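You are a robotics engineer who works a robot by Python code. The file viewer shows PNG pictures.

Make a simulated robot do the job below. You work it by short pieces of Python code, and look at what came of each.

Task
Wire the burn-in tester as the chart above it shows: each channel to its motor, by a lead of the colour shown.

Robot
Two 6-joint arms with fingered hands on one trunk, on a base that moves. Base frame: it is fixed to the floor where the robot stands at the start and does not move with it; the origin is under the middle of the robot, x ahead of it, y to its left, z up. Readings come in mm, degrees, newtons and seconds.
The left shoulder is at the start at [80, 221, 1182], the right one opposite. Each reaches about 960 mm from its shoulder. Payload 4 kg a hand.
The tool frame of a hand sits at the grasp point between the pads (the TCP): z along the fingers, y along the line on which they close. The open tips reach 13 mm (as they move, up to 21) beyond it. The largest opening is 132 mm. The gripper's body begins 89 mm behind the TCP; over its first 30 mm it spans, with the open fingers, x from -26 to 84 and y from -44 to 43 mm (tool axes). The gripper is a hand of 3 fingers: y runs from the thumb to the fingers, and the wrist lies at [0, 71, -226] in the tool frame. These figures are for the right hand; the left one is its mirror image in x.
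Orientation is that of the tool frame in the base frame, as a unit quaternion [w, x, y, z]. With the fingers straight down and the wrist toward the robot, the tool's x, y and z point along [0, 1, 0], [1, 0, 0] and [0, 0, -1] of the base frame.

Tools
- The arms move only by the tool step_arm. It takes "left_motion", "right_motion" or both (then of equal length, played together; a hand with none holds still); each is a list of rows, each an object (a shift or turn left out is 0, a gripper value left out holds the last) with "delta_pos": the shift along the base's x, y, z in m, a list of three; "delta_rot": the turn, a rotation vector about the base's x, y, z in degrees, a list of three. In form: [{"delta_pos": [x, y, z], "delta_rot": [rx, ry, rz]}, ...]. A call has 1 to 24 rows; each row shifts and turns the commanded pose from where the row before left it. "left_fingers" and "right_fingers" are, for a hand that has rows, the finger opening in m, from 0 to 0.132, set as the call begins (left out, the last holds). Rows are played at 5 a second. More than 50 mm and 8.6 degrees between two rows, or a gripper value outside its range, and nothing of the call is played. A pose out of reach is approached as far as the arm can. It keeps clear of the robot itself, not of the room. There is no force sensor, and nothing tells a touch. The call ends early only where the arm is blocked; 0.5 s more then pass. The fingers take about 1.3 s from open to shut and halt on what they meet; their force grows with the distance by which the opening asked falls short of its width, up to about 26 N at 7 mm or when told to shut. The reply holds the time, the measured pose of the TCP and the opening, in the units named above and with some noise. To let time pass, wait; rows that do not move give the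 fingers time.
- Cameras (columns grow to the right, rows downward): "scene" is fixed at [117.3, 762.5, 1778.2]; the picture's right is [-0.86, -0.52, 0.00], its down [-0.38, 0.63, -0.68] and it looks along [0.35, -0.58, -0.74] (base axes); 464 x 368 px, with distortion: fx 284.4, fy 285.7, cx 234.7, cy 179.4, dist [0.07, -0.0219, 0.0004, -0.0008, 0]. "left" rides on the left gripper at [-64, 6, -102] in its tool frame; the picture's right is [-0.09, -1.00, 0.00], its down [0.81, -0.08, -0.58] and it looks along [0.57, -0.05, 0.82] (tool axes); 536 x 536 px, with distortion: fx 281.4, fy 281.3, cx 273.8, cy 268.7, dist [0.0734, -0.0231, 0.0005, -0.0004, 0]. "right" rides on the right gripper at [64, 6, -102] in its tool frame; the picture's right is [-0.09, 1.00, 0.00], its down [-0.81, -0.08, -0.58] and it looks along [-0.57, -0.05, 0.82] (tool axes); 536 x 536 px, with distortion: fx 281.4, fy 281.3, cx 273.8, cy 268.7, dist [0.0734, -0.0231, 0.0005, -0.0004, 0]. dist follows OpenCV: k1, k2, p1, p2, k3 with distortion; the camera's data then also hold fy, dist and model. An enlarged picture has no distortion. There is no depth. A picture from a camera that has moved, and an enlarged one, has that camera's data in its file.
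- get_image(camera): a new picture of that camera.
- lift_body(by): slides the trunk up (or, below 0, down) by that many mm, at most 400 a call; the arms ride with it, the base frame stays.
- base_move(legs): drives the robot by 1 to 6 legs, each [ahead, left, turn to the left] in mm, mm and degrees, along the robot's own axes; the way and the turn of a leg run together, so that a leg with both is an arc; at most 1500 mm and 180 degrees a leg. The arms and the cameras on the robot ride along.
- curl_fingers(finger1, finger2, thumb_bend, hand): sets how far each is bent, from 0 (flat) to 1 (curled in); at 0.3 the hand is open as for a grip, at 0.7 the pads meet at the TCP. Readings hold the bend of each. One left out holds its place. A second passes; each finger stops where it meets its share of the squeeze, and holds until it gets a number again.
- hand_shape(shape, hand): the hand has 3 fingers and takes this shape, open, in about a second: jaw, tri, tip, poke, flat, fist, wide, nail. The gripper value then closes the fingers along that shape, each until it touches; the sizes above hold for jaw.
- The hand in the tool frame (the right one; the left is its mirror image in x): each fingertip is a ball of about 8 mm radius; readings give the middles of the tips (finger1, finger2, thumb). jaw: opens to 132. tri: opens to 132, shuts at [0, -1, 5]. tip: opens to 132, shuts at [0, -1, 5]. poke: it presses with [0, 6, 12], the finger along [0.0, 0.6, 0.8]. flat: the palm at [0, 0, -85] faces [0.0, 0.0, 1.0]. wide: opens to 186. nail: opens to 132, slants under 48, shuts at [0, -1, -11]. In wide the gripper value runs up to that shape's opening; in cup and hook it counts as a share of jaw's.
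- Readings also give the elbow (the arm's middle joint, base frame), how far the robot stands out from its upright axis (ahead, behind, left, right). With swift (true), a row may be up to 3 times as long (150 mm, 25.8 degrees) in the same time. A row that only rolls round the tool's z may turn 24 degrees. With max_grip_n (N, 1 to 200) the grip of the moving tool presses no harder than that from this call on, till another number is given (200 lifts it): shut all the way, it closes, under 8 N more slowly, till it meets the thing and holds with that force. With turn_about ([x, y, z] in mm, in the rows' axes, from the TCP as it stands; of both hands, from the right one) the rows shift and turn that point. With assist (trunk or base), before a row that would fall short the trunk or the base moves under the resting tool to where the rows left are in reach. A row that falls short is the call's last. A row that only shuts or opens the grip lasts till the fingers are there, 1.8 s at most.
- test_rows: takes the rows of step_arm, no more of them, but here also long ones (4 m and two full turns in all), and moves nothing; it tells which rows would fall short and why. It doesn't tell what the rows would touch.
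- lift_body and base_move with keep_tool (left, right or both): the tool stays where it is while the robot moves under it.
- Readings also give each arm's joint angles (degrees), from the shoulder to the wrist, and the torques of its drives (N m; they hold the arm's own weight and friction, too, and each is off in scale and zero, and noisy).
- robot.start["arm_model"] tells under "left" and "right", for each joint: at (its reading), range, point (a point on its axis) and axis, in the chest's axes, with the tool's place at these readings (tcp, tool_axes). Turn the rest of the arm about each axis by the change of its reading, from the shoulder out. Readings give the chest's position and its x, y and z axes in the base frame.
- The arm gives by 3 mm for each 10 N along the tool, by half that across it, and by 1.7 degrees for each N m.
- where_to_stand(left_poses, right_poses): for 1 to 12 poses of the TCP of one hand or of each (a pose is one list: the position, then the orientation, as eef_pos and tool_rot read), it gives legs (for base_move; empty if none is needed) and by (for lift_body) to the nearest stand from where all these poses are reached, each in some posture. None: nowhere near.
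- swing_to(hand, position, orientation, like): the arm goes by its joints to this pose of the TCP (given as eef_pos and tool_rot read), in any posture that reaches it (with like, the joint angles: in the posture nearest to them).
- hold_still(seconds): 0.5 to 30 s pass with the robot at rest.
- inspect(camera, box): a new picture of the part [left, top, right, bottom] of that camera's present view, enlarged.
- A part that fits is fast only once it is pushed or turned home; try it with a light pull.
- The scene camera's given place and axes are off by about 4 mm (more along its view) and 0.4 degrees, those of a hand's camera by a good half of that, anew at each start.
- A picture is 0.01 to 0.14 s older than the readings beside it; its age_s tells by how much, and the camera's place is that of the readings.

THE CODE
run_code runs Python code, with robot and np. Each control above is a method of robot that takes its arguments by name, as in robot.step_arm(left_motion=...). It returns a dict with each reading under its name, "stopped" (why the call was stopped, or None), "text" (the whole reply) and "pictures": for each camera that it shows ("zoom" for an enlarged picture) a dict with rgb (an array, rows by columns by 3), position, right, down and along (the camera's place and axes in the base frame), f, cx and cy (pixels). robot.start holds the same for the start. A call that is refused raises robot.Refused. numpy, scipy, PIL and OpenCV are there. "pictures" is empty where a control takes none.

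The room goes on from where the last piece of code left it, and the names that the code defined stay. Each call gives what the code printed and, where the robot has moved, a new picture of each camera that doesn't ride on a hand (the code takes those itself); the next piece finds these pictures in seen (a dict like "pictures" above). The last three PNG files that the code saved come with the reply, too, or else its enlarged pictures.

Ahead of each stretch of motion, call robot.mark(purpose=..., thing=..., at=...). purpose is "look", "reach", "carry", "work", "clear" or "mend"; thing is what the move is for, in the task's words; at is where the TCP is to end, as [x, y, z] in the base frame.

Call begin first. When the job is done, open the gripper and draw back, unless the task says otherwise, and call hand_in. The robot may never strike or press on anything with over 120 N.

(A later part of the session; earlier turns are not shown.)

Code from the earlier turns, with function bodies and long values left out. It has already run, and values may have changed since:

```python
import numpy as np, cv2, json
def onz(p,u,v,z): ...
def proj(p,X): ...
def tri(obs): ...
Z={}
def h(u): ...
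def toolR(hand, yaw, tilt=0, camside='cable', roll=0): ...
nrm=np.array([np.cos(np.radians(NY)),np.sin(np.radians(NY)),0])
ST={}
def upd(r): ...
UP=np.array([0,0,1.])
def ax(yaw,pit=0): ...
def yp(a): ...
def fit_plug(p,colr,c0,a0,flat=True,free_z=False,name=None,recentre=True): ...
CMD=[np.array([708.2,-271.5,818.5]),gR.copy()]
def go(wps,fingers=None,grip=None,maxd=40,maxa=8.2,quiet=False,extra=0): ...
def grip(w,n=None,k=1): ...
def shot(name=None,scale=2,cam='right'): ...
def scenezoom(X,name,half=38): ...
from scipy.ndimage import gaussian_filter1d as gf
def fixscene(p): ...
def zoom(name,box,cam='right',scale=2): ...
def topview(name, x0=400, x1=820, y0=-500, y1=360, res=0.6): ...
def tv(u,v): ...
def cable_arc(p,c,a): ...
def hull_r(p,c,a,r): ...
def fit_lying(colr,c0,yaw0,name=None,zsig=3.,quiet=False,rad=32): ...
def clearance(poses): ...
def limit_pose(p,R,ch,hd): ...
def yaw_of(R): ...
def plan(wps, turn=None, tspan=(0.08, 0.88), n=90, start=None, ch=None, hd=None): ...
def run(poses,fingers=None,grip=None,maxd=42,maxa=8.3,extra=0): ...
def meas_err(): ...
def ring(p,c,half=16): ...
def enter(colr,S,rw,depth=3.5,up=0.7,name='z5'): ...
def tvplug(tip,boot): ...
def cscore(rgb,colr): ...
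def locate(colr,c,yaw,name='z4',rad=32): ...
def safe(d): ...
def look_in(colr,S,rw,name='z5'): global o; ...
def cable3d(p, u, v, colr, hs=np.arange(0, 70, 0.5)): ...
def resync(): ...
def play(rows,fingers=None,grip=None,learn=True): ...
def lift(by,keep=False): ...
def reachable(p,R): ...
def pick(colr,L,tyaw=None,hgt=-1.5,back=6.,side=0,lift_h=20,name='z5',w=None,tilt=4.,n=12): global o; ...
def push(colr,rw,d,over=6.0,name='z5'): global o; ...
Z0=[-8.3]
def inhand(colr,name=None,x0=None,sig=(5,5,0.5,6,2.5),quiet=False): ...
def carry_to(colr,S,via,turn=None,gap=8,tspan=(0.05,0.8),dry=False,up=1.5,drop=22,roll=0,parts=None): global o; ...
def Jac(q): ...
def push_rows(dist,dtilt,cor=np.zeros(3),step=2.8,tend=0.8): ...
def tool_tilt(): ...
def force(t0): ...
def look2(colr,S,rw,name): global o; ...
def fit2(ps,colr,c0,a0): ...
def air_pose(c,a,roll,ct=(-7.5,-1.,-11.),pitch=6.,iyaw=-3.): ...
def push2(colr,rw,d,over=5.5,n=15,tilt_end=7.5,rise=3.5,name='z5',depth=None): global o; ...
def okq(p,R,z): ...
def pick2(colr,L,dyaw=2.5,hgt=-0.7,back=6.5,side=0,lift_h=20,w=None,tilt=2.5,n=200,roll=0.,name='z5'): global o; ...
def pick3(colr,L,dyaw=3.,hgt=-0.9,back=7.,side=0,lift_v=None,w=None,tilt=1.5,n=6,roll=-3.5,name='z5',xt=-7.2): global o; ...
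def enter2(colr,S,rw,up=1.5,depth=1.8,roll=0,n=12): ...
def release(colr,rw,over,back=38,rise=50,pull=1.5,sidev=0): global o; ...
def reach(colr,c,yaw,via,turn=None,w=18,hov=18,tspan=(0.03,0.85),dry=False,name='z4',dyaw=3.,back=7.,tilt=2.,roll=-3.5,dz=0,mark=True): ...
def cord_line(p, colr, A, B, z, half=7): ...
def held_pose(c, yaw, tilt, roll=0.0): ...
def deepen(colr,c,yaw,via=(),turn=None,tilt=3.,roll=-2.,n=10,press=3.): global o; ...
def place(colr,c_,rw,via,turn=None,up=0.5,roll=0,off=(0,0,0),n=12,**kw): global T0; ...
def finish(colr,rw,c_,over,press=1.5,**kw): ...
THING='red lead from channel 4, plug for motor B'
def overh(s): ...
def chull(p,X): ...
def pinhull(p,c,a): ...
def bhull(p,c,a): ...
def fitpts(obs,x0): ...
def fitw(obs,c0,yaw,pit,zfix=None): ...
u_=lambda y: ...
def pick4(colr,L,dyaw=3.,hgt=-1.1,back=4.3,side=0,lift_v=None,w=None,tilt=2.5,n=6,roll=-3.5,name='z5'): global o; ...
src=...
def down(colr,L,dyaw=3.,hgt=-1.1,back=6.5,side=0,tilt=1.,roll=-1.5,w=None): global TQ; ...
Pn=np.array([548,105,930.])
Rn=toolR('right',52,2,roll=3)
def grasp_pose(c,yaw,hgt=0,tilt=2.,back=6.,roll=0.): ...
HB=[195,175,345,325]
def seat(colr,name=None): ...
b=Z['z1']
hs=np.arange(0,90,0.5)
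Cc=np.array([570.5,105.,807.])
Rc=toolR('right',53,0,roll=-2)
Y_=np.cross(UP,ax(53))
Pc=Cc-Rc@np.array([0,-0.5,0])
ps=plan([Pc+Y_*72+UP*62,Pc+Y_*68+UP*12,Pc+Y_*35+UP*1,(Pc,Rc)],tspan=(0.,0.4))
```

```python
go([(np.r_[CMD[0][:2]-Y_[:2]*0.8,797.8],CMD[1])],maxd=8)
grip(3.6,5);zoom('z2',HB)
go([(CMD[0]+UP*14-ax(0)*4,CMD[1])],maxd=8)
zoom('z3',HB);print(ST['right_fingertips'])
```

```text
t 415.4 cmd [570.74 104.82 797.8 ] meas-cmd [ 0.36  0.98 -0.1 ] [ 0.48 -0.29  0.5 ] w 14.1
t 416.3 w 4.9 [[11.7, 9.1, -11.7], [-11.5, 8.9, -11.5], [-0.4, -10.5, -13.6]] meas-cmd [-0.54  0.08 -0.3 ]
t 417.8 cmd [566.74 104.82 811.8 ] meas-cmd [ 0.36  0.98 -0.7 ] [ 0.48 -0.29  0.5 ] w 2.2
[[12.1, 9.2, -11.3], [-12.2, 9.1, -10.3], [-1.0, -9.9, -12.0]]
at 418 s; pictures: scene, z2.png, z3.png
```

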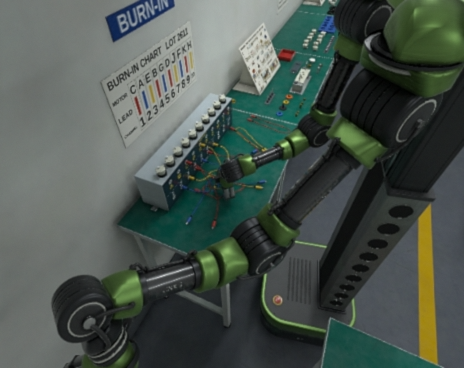

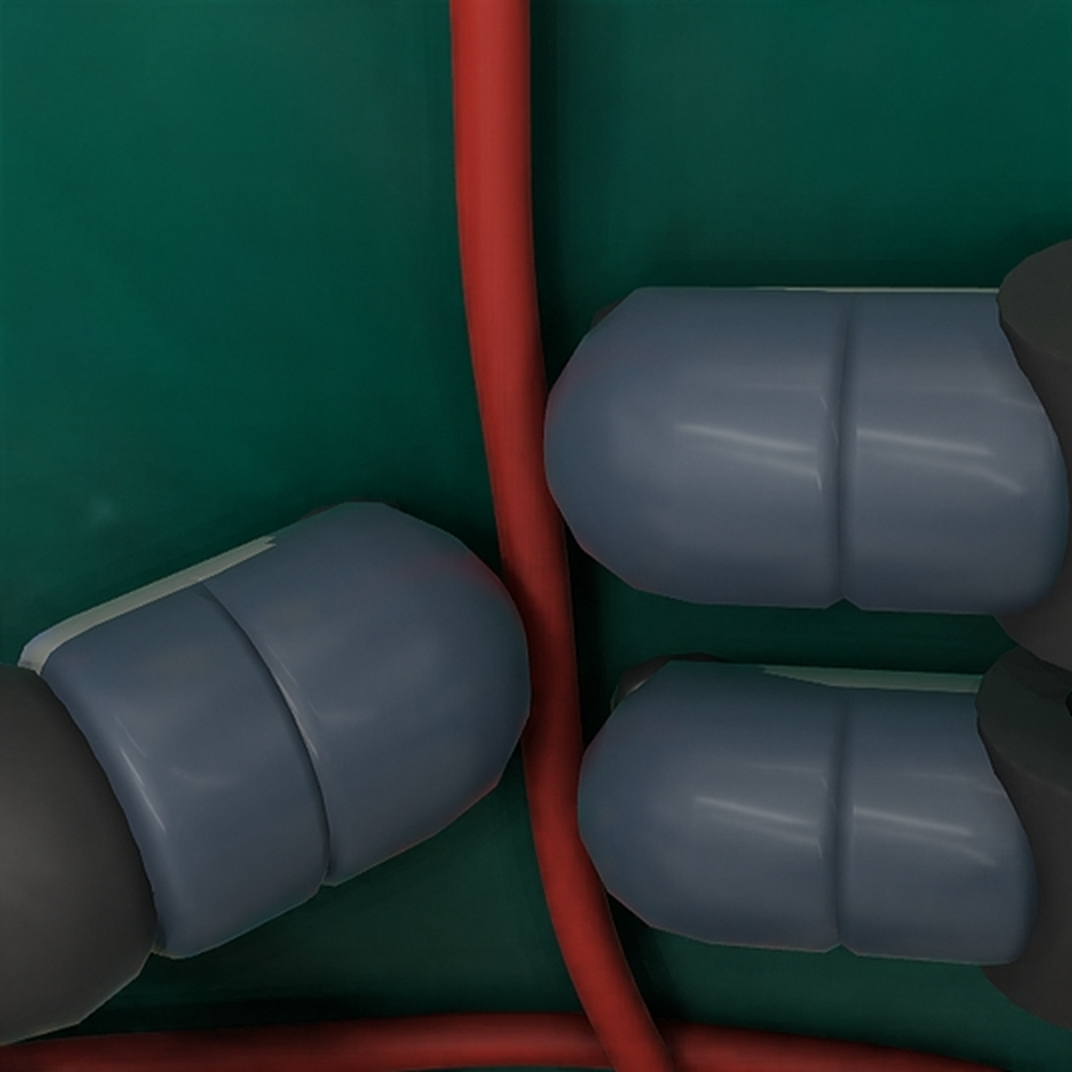

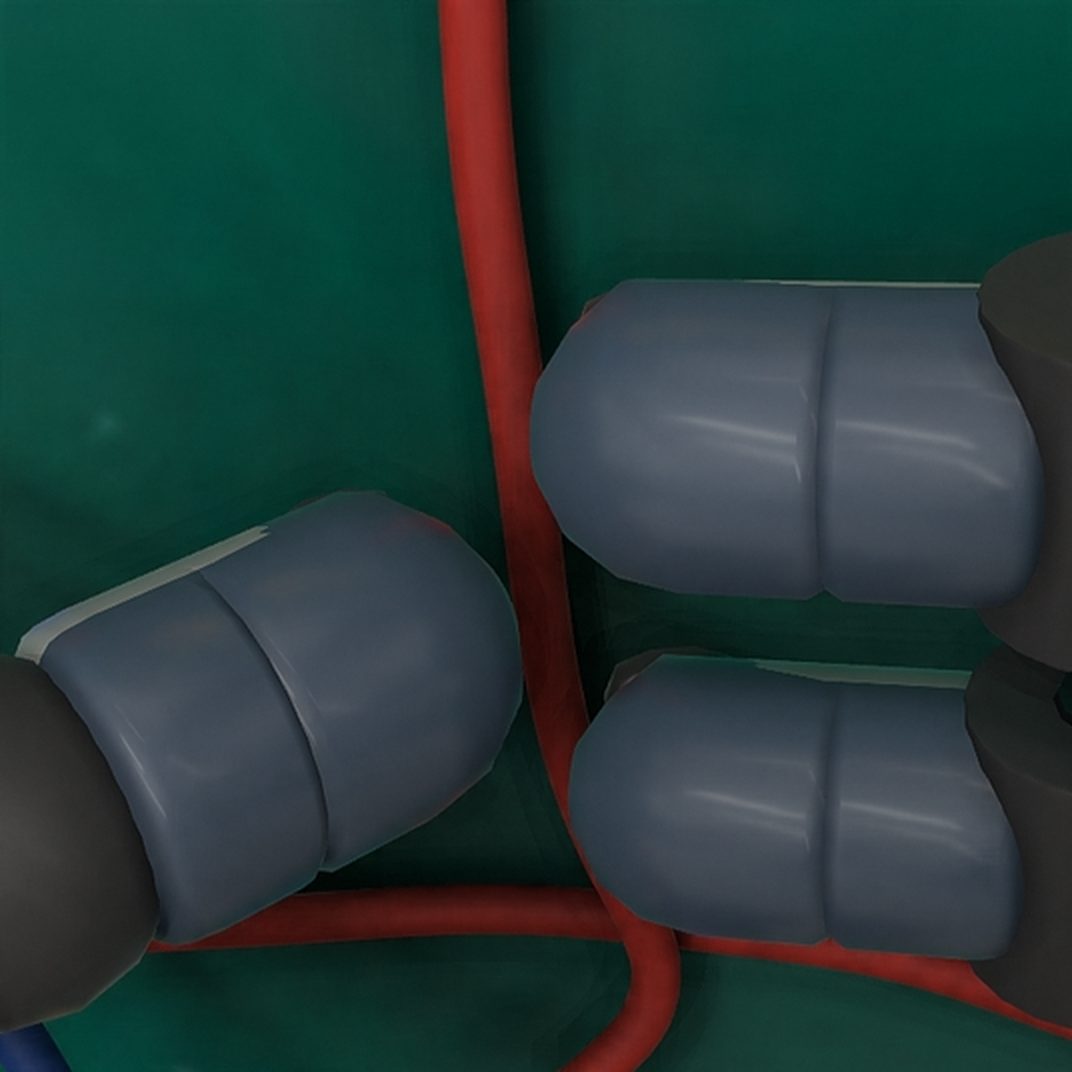

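```python
go([(np.r_[CMD[0][:2]+[4,0],797.3],CMD[1])],maxd=4,fingers=12,grip=200)
grip(0,5);zoom('z2',HB)
go([(CMD[0]+UP*14-ax(0)*4,CMD[1])],maxd=8)
zoom('z3',HB);print(ST['right_fingertips'])
```

```text
t 418.9 cmd [570.74 104.82 797.3 ] meas-cmd [-0.64  1.98 -0.6 ] [ 0.48 -0.29  0.5 ] w 11.4
t 419.7 w 0.0 [[11.5, 6.5, -10.3], [-11.8, 6.7, -10.2], [0.5, -8.1, -12.5]] meas-cmd [1.06 1.58 1.1 ]
t 420.9 cmd [566.74 104.82 811.3 ] meas-cmd [-0.44 -0.12 -1.  ] [ 0.37 -0.34  0.5 ] w 0.0
[[11.8, 5.6, -10.0], [-11.8, 3.4, -10.4], [0.4, -6.5, -11.9]]
at 421 s; pictures: scene, z2.png, z3.png
```

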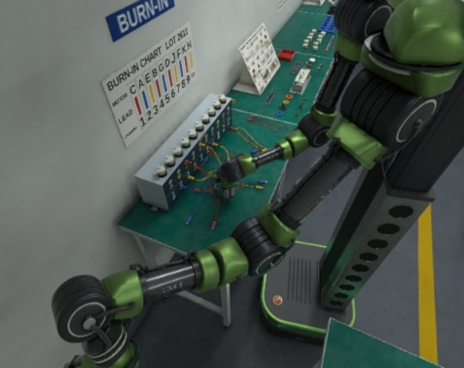

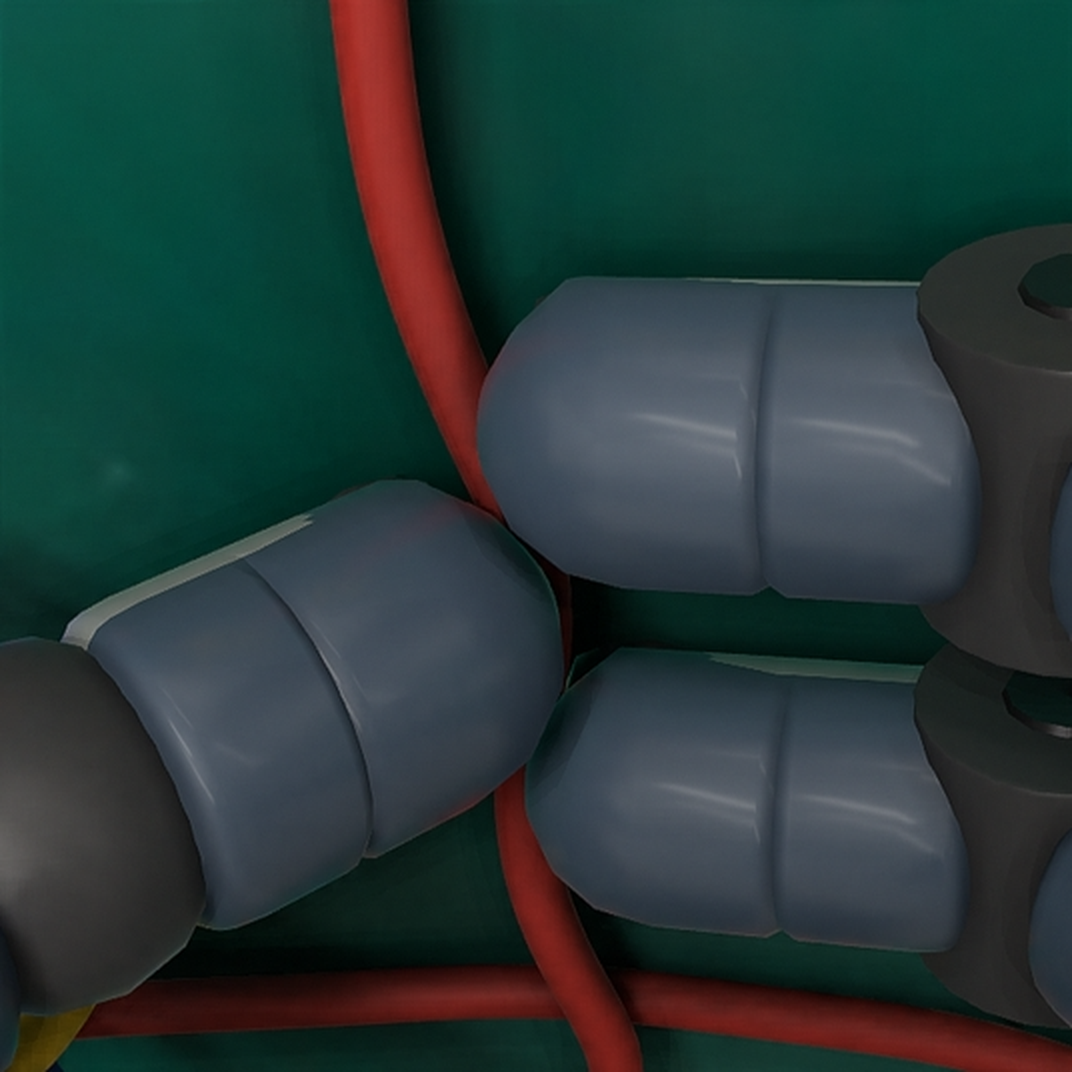

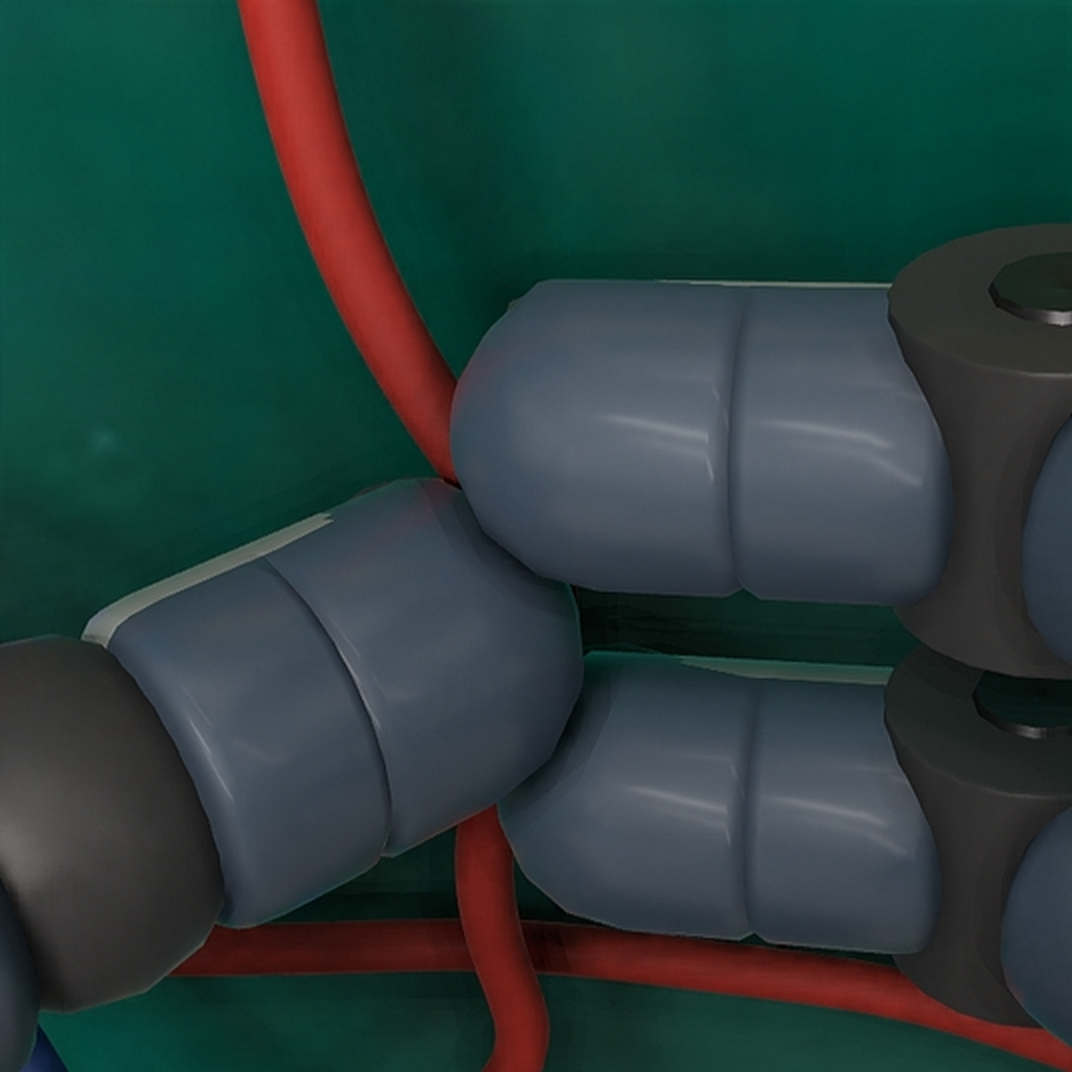

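```python
P1=np.array([488,135,845.]);R1=toolR('right',50,0,roll=0)
ps=plan([[545,116,824],[515,128,836],(P1,R1)],tspan=(0.0,1.0))
run(ps,maxd=14,extra=1)
shot('z1');scenezoom([590,150,820],'z3',half=42);zoom('z2',HB);
```

```text
plan: turn -3, margin 16 jump 0, most lean 2, end off 0.0, clearance 125, lowest 814 [-45.   2.  87. -39. -99. -78.]
t 422.7 rows 7 cmd [488. 135. 845.] meas-cmd [ 1.1 -0.7 -1.1] [ 0.3  -0.11  0.93] w 0.0 [-45.   1.  88. -39. -98. -78.]
at 423 s; pictures: scene, z1.png, z3.png, z2.png
```

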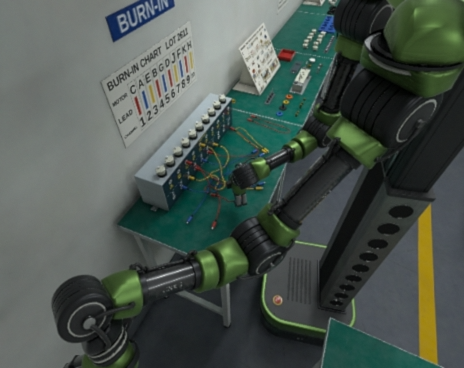

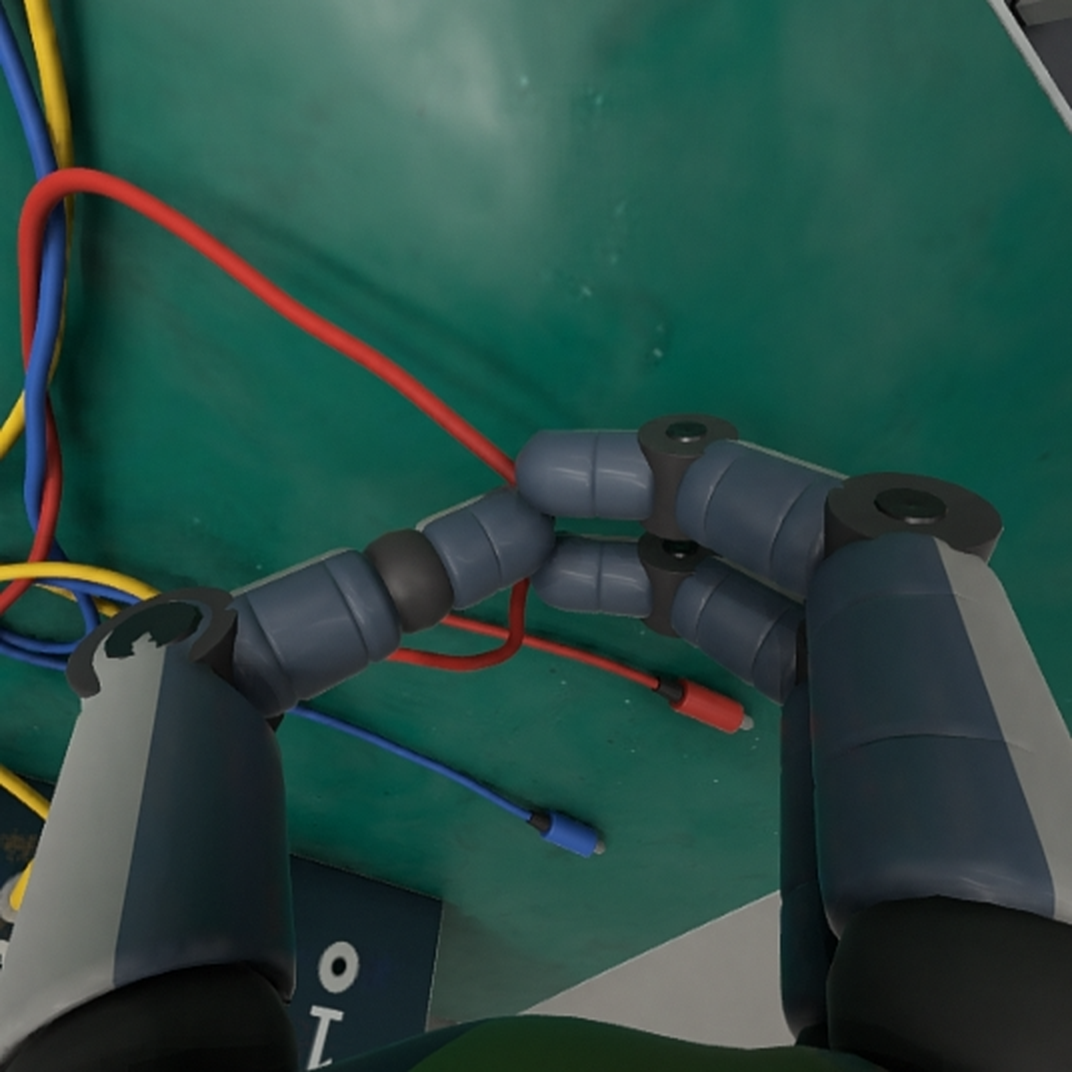

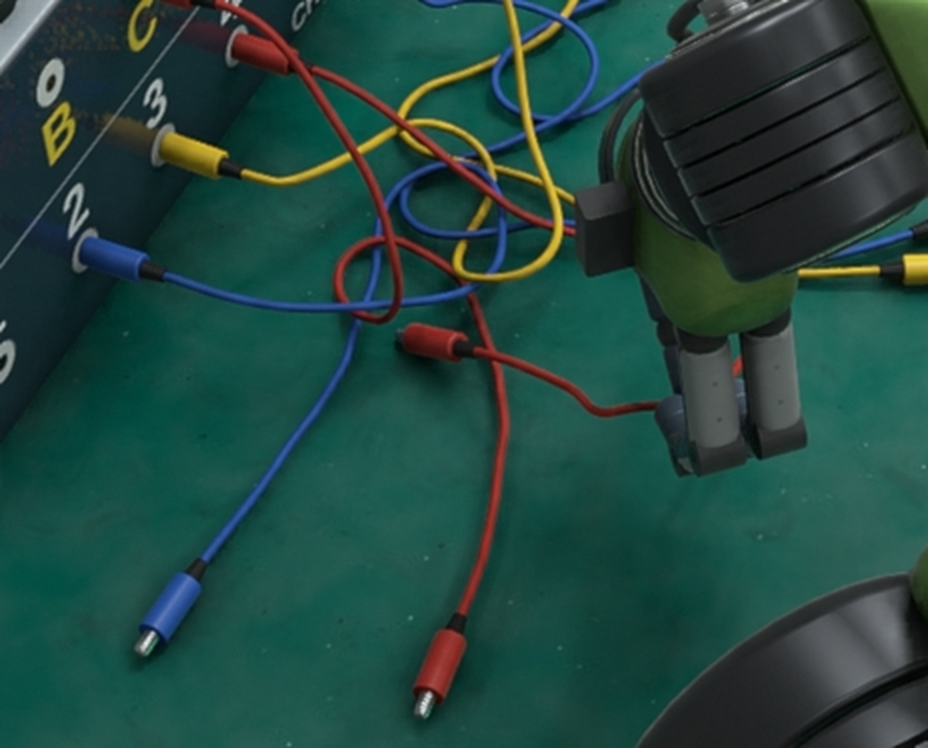

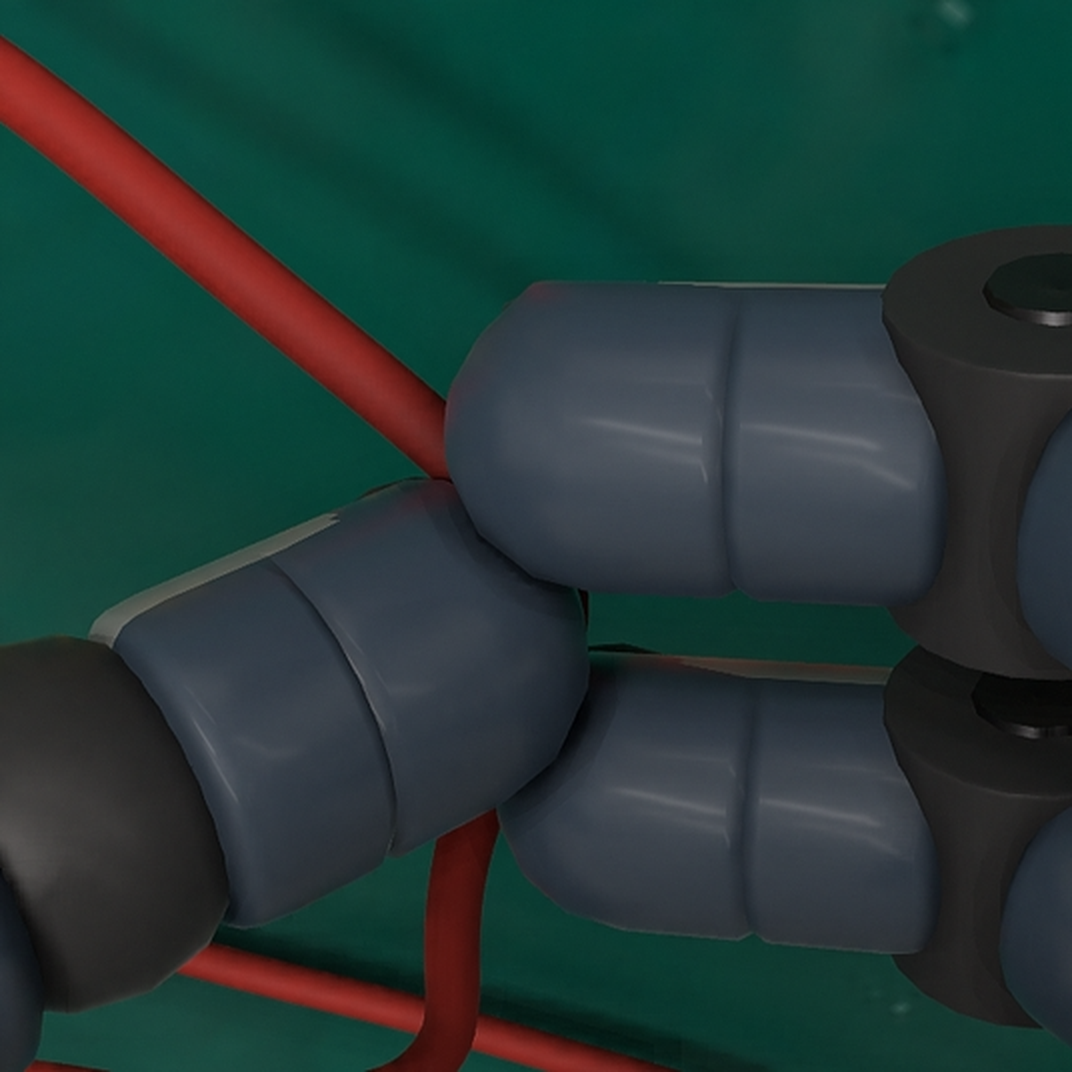

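```python
P1=np.array([540,178,928.]);R1=toolR('right',70,2,roll=0)
ps=plan([[500,145,880],[520,162,912],(P1,R1)],tspan=(0.0,1.0))
run(ps,maxd=16,extra=2)
shot('z1');scenezoom([590,180,850],'z3',half=42);zoom('z2',[150,170,300,320]);
```

```text
code51:61: RuntimeWarning: invalid value encountered in arccos
  tl=max(np.degrees(np.arccos(-l[1][2,2])) for l in L)
plan: turn 20, margin 15 jump 0, most lean nan, end off 0.0, clearance 133, lowest 848 [ -41.    7.   96.  -39.  -93. -103.]
t 424.6 rows 7 cmd [540. 178. 928.] meas-cmd [ 1.3  0.6 -0.8] [ 0.11 -0.17  0.53] w 0.0 [ -41.    6.   96.  -39.  -92. -103.]
at 426 s; pictures: scene, z1.png, z3.png, z2.png
```

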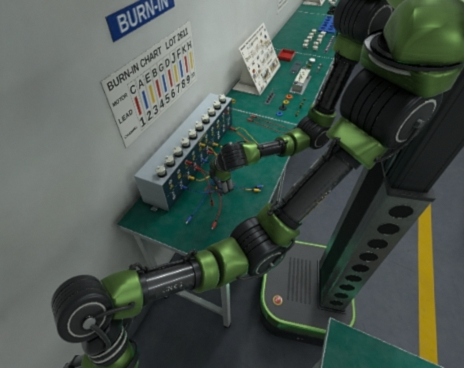

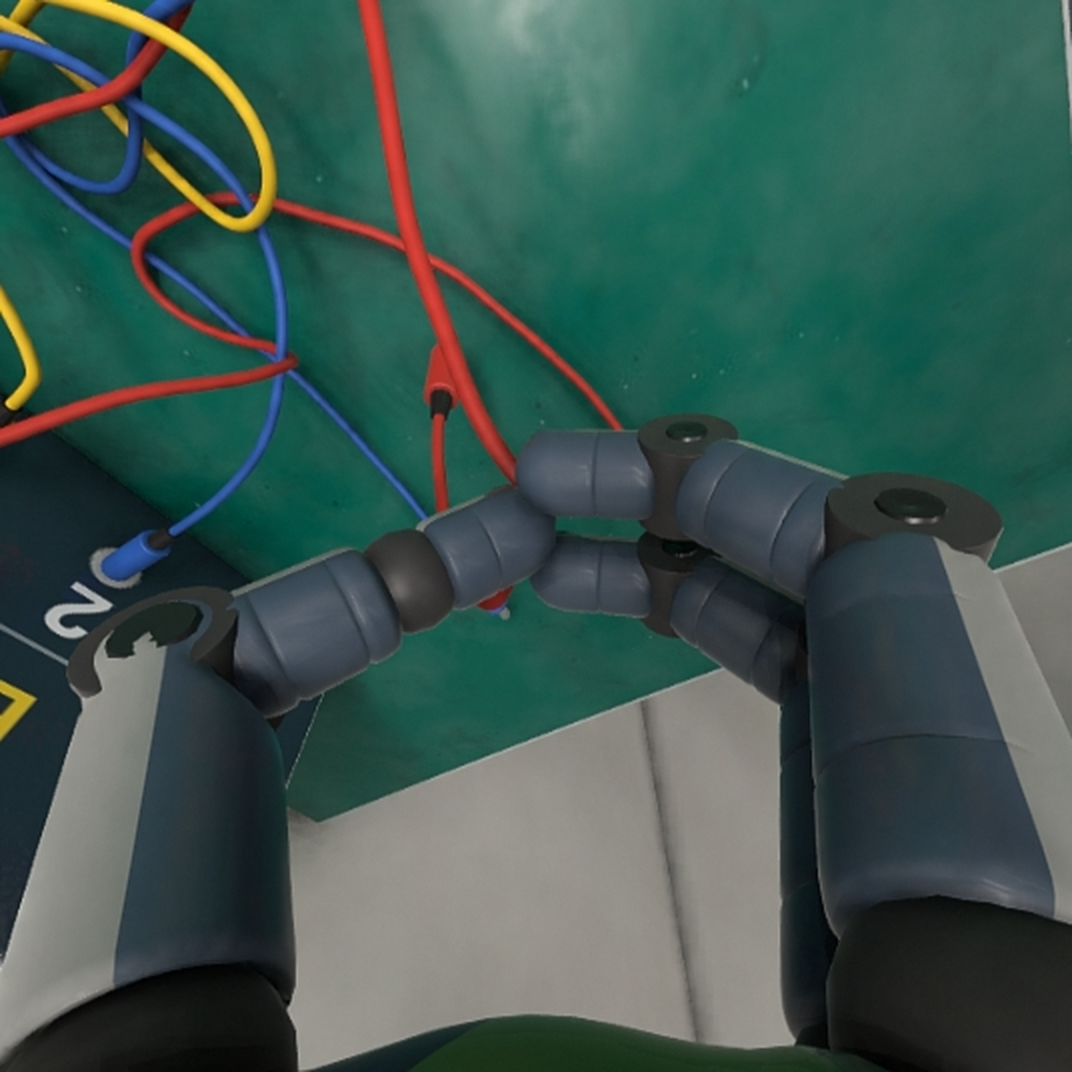

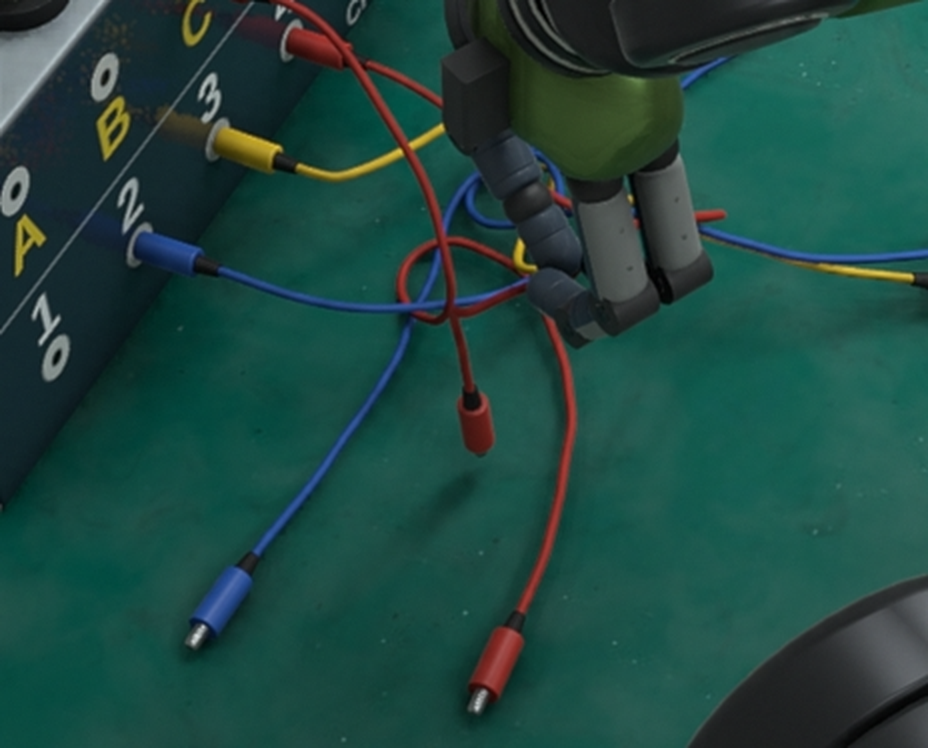

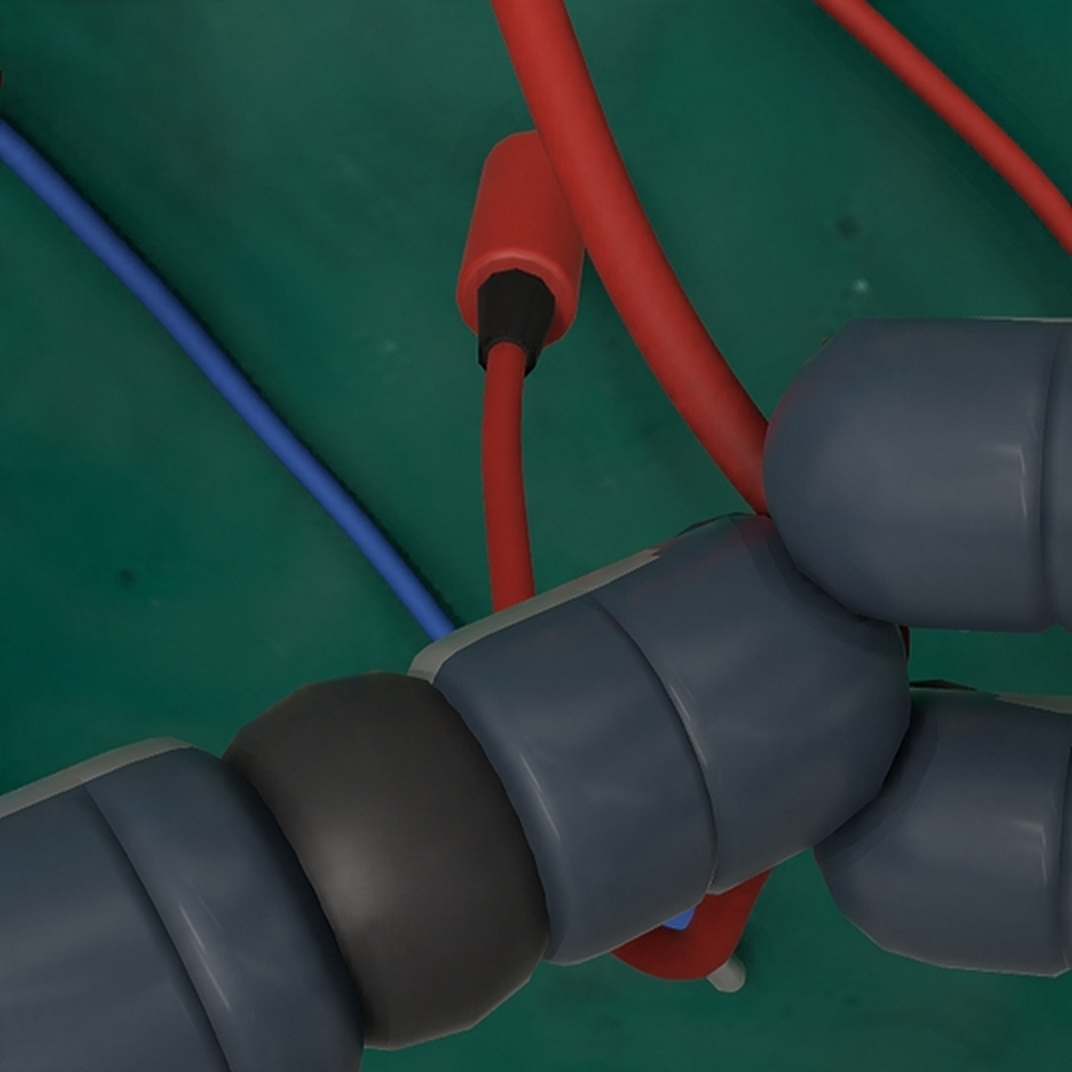

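```python
A,_=tri([(Z['z2'],h(516),h(298)),(Z['z3'],h(473),h(405))]);B,_2=tri([(Z['z2'],h(537),h(180)),(Z['z3'],h(479),h(442))])
a=(B-A)/np.linalg.norm(B-A);tp=B+a*9;print(A,_,B,_2,yp(a),tp)
off=tp-CMD[0];print(off,np.linalg.norm(off))
Tp=np.array([622,212.]);zt=CMD[0][2]-(tp[2]-800)
W=[np.r_[Tp-off[:2]-u_(25)*8,zt+2],np.r_[Tp-78*u_(25),zt-14],np.r_[Tp-108*u_(26),860],np.r_[Tp-128*u_(27),828]]
Pe=np.r_[Tp-134*u_(28),812];Re=toolR('right',62,0,roll=0)
print(W,Pe)
ps=plan(W+[(Pe,Re)],tspan=(0.2,1.0));run(ps,maxd=18,extra=1)
b=shot('z1');scenezoom([570,180,815],'z3',half=42)
```

```text
[583.47 184.65 840.88] [0.2216691539212625, 0.2216691539211833] [583.87 182.53 815.31] [0.40953919960808455, 0.40953919960830754] (np.float64(-79.37672835699702), np.float64(-85.18072729808644)) [584.01 181.79 806.35]
[  44.01    3.79 -121.65] 129.42483944188882
[array([570.74, 204.83, 923.65]), array([551.31, 179.04, 907.65]), array([524.93, 164.66, 860.  ]), array([507.95, 153.89, 828.  ])] [503.69 149.09 812.  ]
plan: turn -8, margin 22 jump 1, most lean 2, end off 0.0, clearance 98, lowest 815 [-44.   4.  80. -40. -87. -84.]
t 428.3 rows 11 cmd [503.69 149.09 812.  ] meas-cmd [-1.39  0.11 -1.3 ] [ 0.31 -0.08  0.67] w 0.0 [-44.   3.  80. -40. -86. -84.]
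at 428 s; pictures: scene, z1.png, z3.png
```

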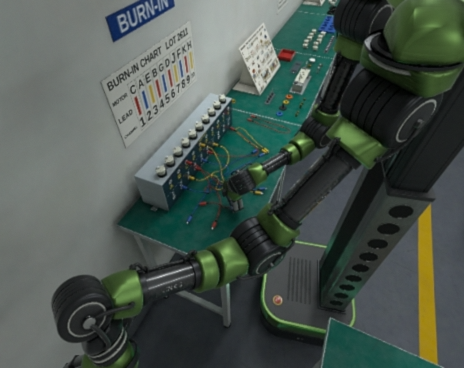

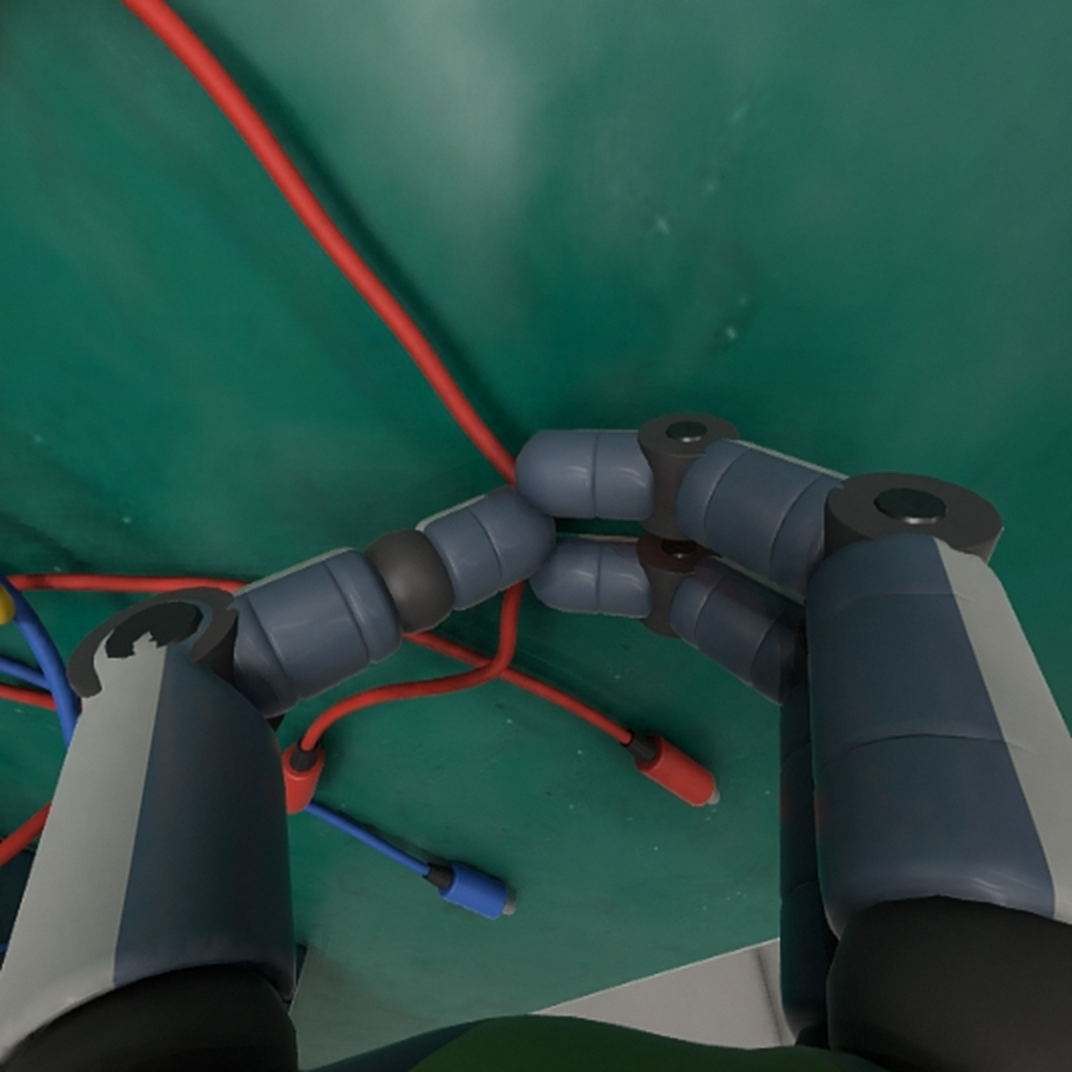

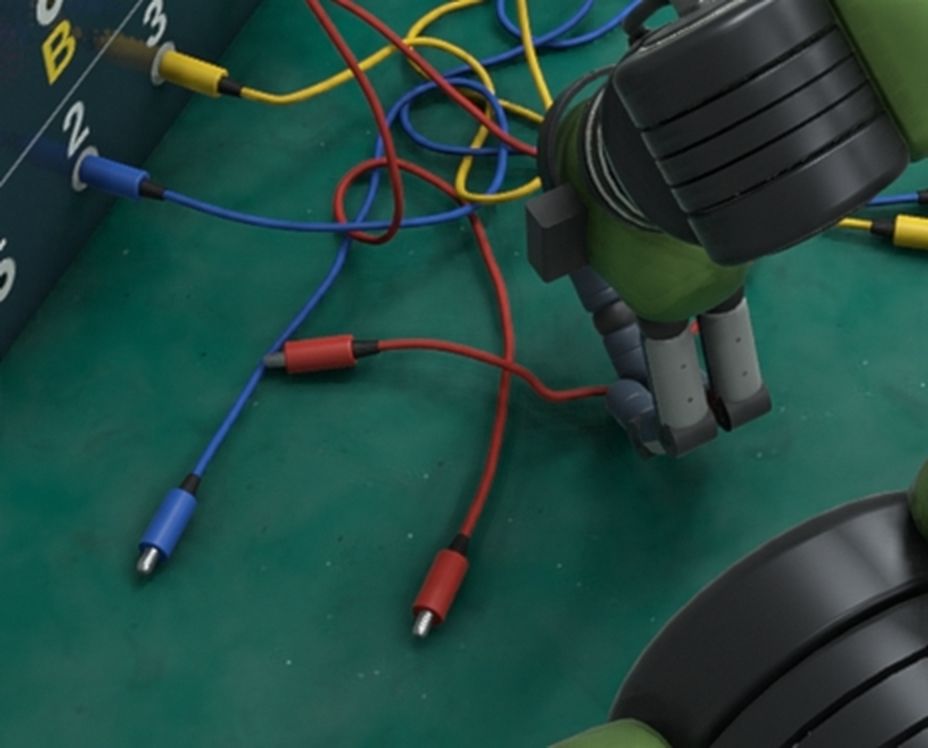

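```python
go([(CMD[0]-ax(25)*12-UP*3,CMD[1])],maxd=8,quiet=True)
play([{'delta_pos':[0,0,0]}],18,200)
psn=scenezoom([600,190,810],'z3',half=38)
c0=onz(psn,*proj(psn,np.array([612,200,805.5]))[0],805.5)
L0=fit_plug(psn,'R',[612,200,806],ax(33));c,yaw=L0['c'],yp(L0['a'])[0];print(c,yaw,L0['inl'])
gp,gR=grasp_pose(c-ax(yaw)*2,yaw+3,20,1.5,2.,roll=-3.5)
robot.mark(purpose='mend',thing=THING,at=(gp-UP*20).tolist())
ps=plan([CMD[0]+UP*18+ax(yaw)*8,(CMD[0]+gp)/2+UP*18,(gp,gR)],tspan=(0.15,0.9));run(ps,maxd=28,extra=1)
L=locate('R',c,yaw,'z4');shot('z1');print(meas_err())
```

```text
[615.87 189.32 806.  ] 17.377439218183227 0.6938775510204082
plan: turn -42, margin 14 jump 1, most lean 4, end off 0.0, clearance 94, lowest 812 [-35.  31.  40. -35. -97. -51.]
t 432.3 rows 7 cmd [612.36 187.9  817.7 ] meas-cmd [ 0.14  1.6  -0.1 ] [-0.11 -0.31  0.92] w 18.6 [-35.  31.  41. -36. -97. -51.]
lying [612.33 188.97 806.06] yaw 15.0 dr 0.17 inl 0.88 n 250 in tool [-0.04  1.72 11.56]
[ 0.71  1.92 -0.5 ]
at 432 s; pictures: scene, z3.png, z4.png, z1.png
```

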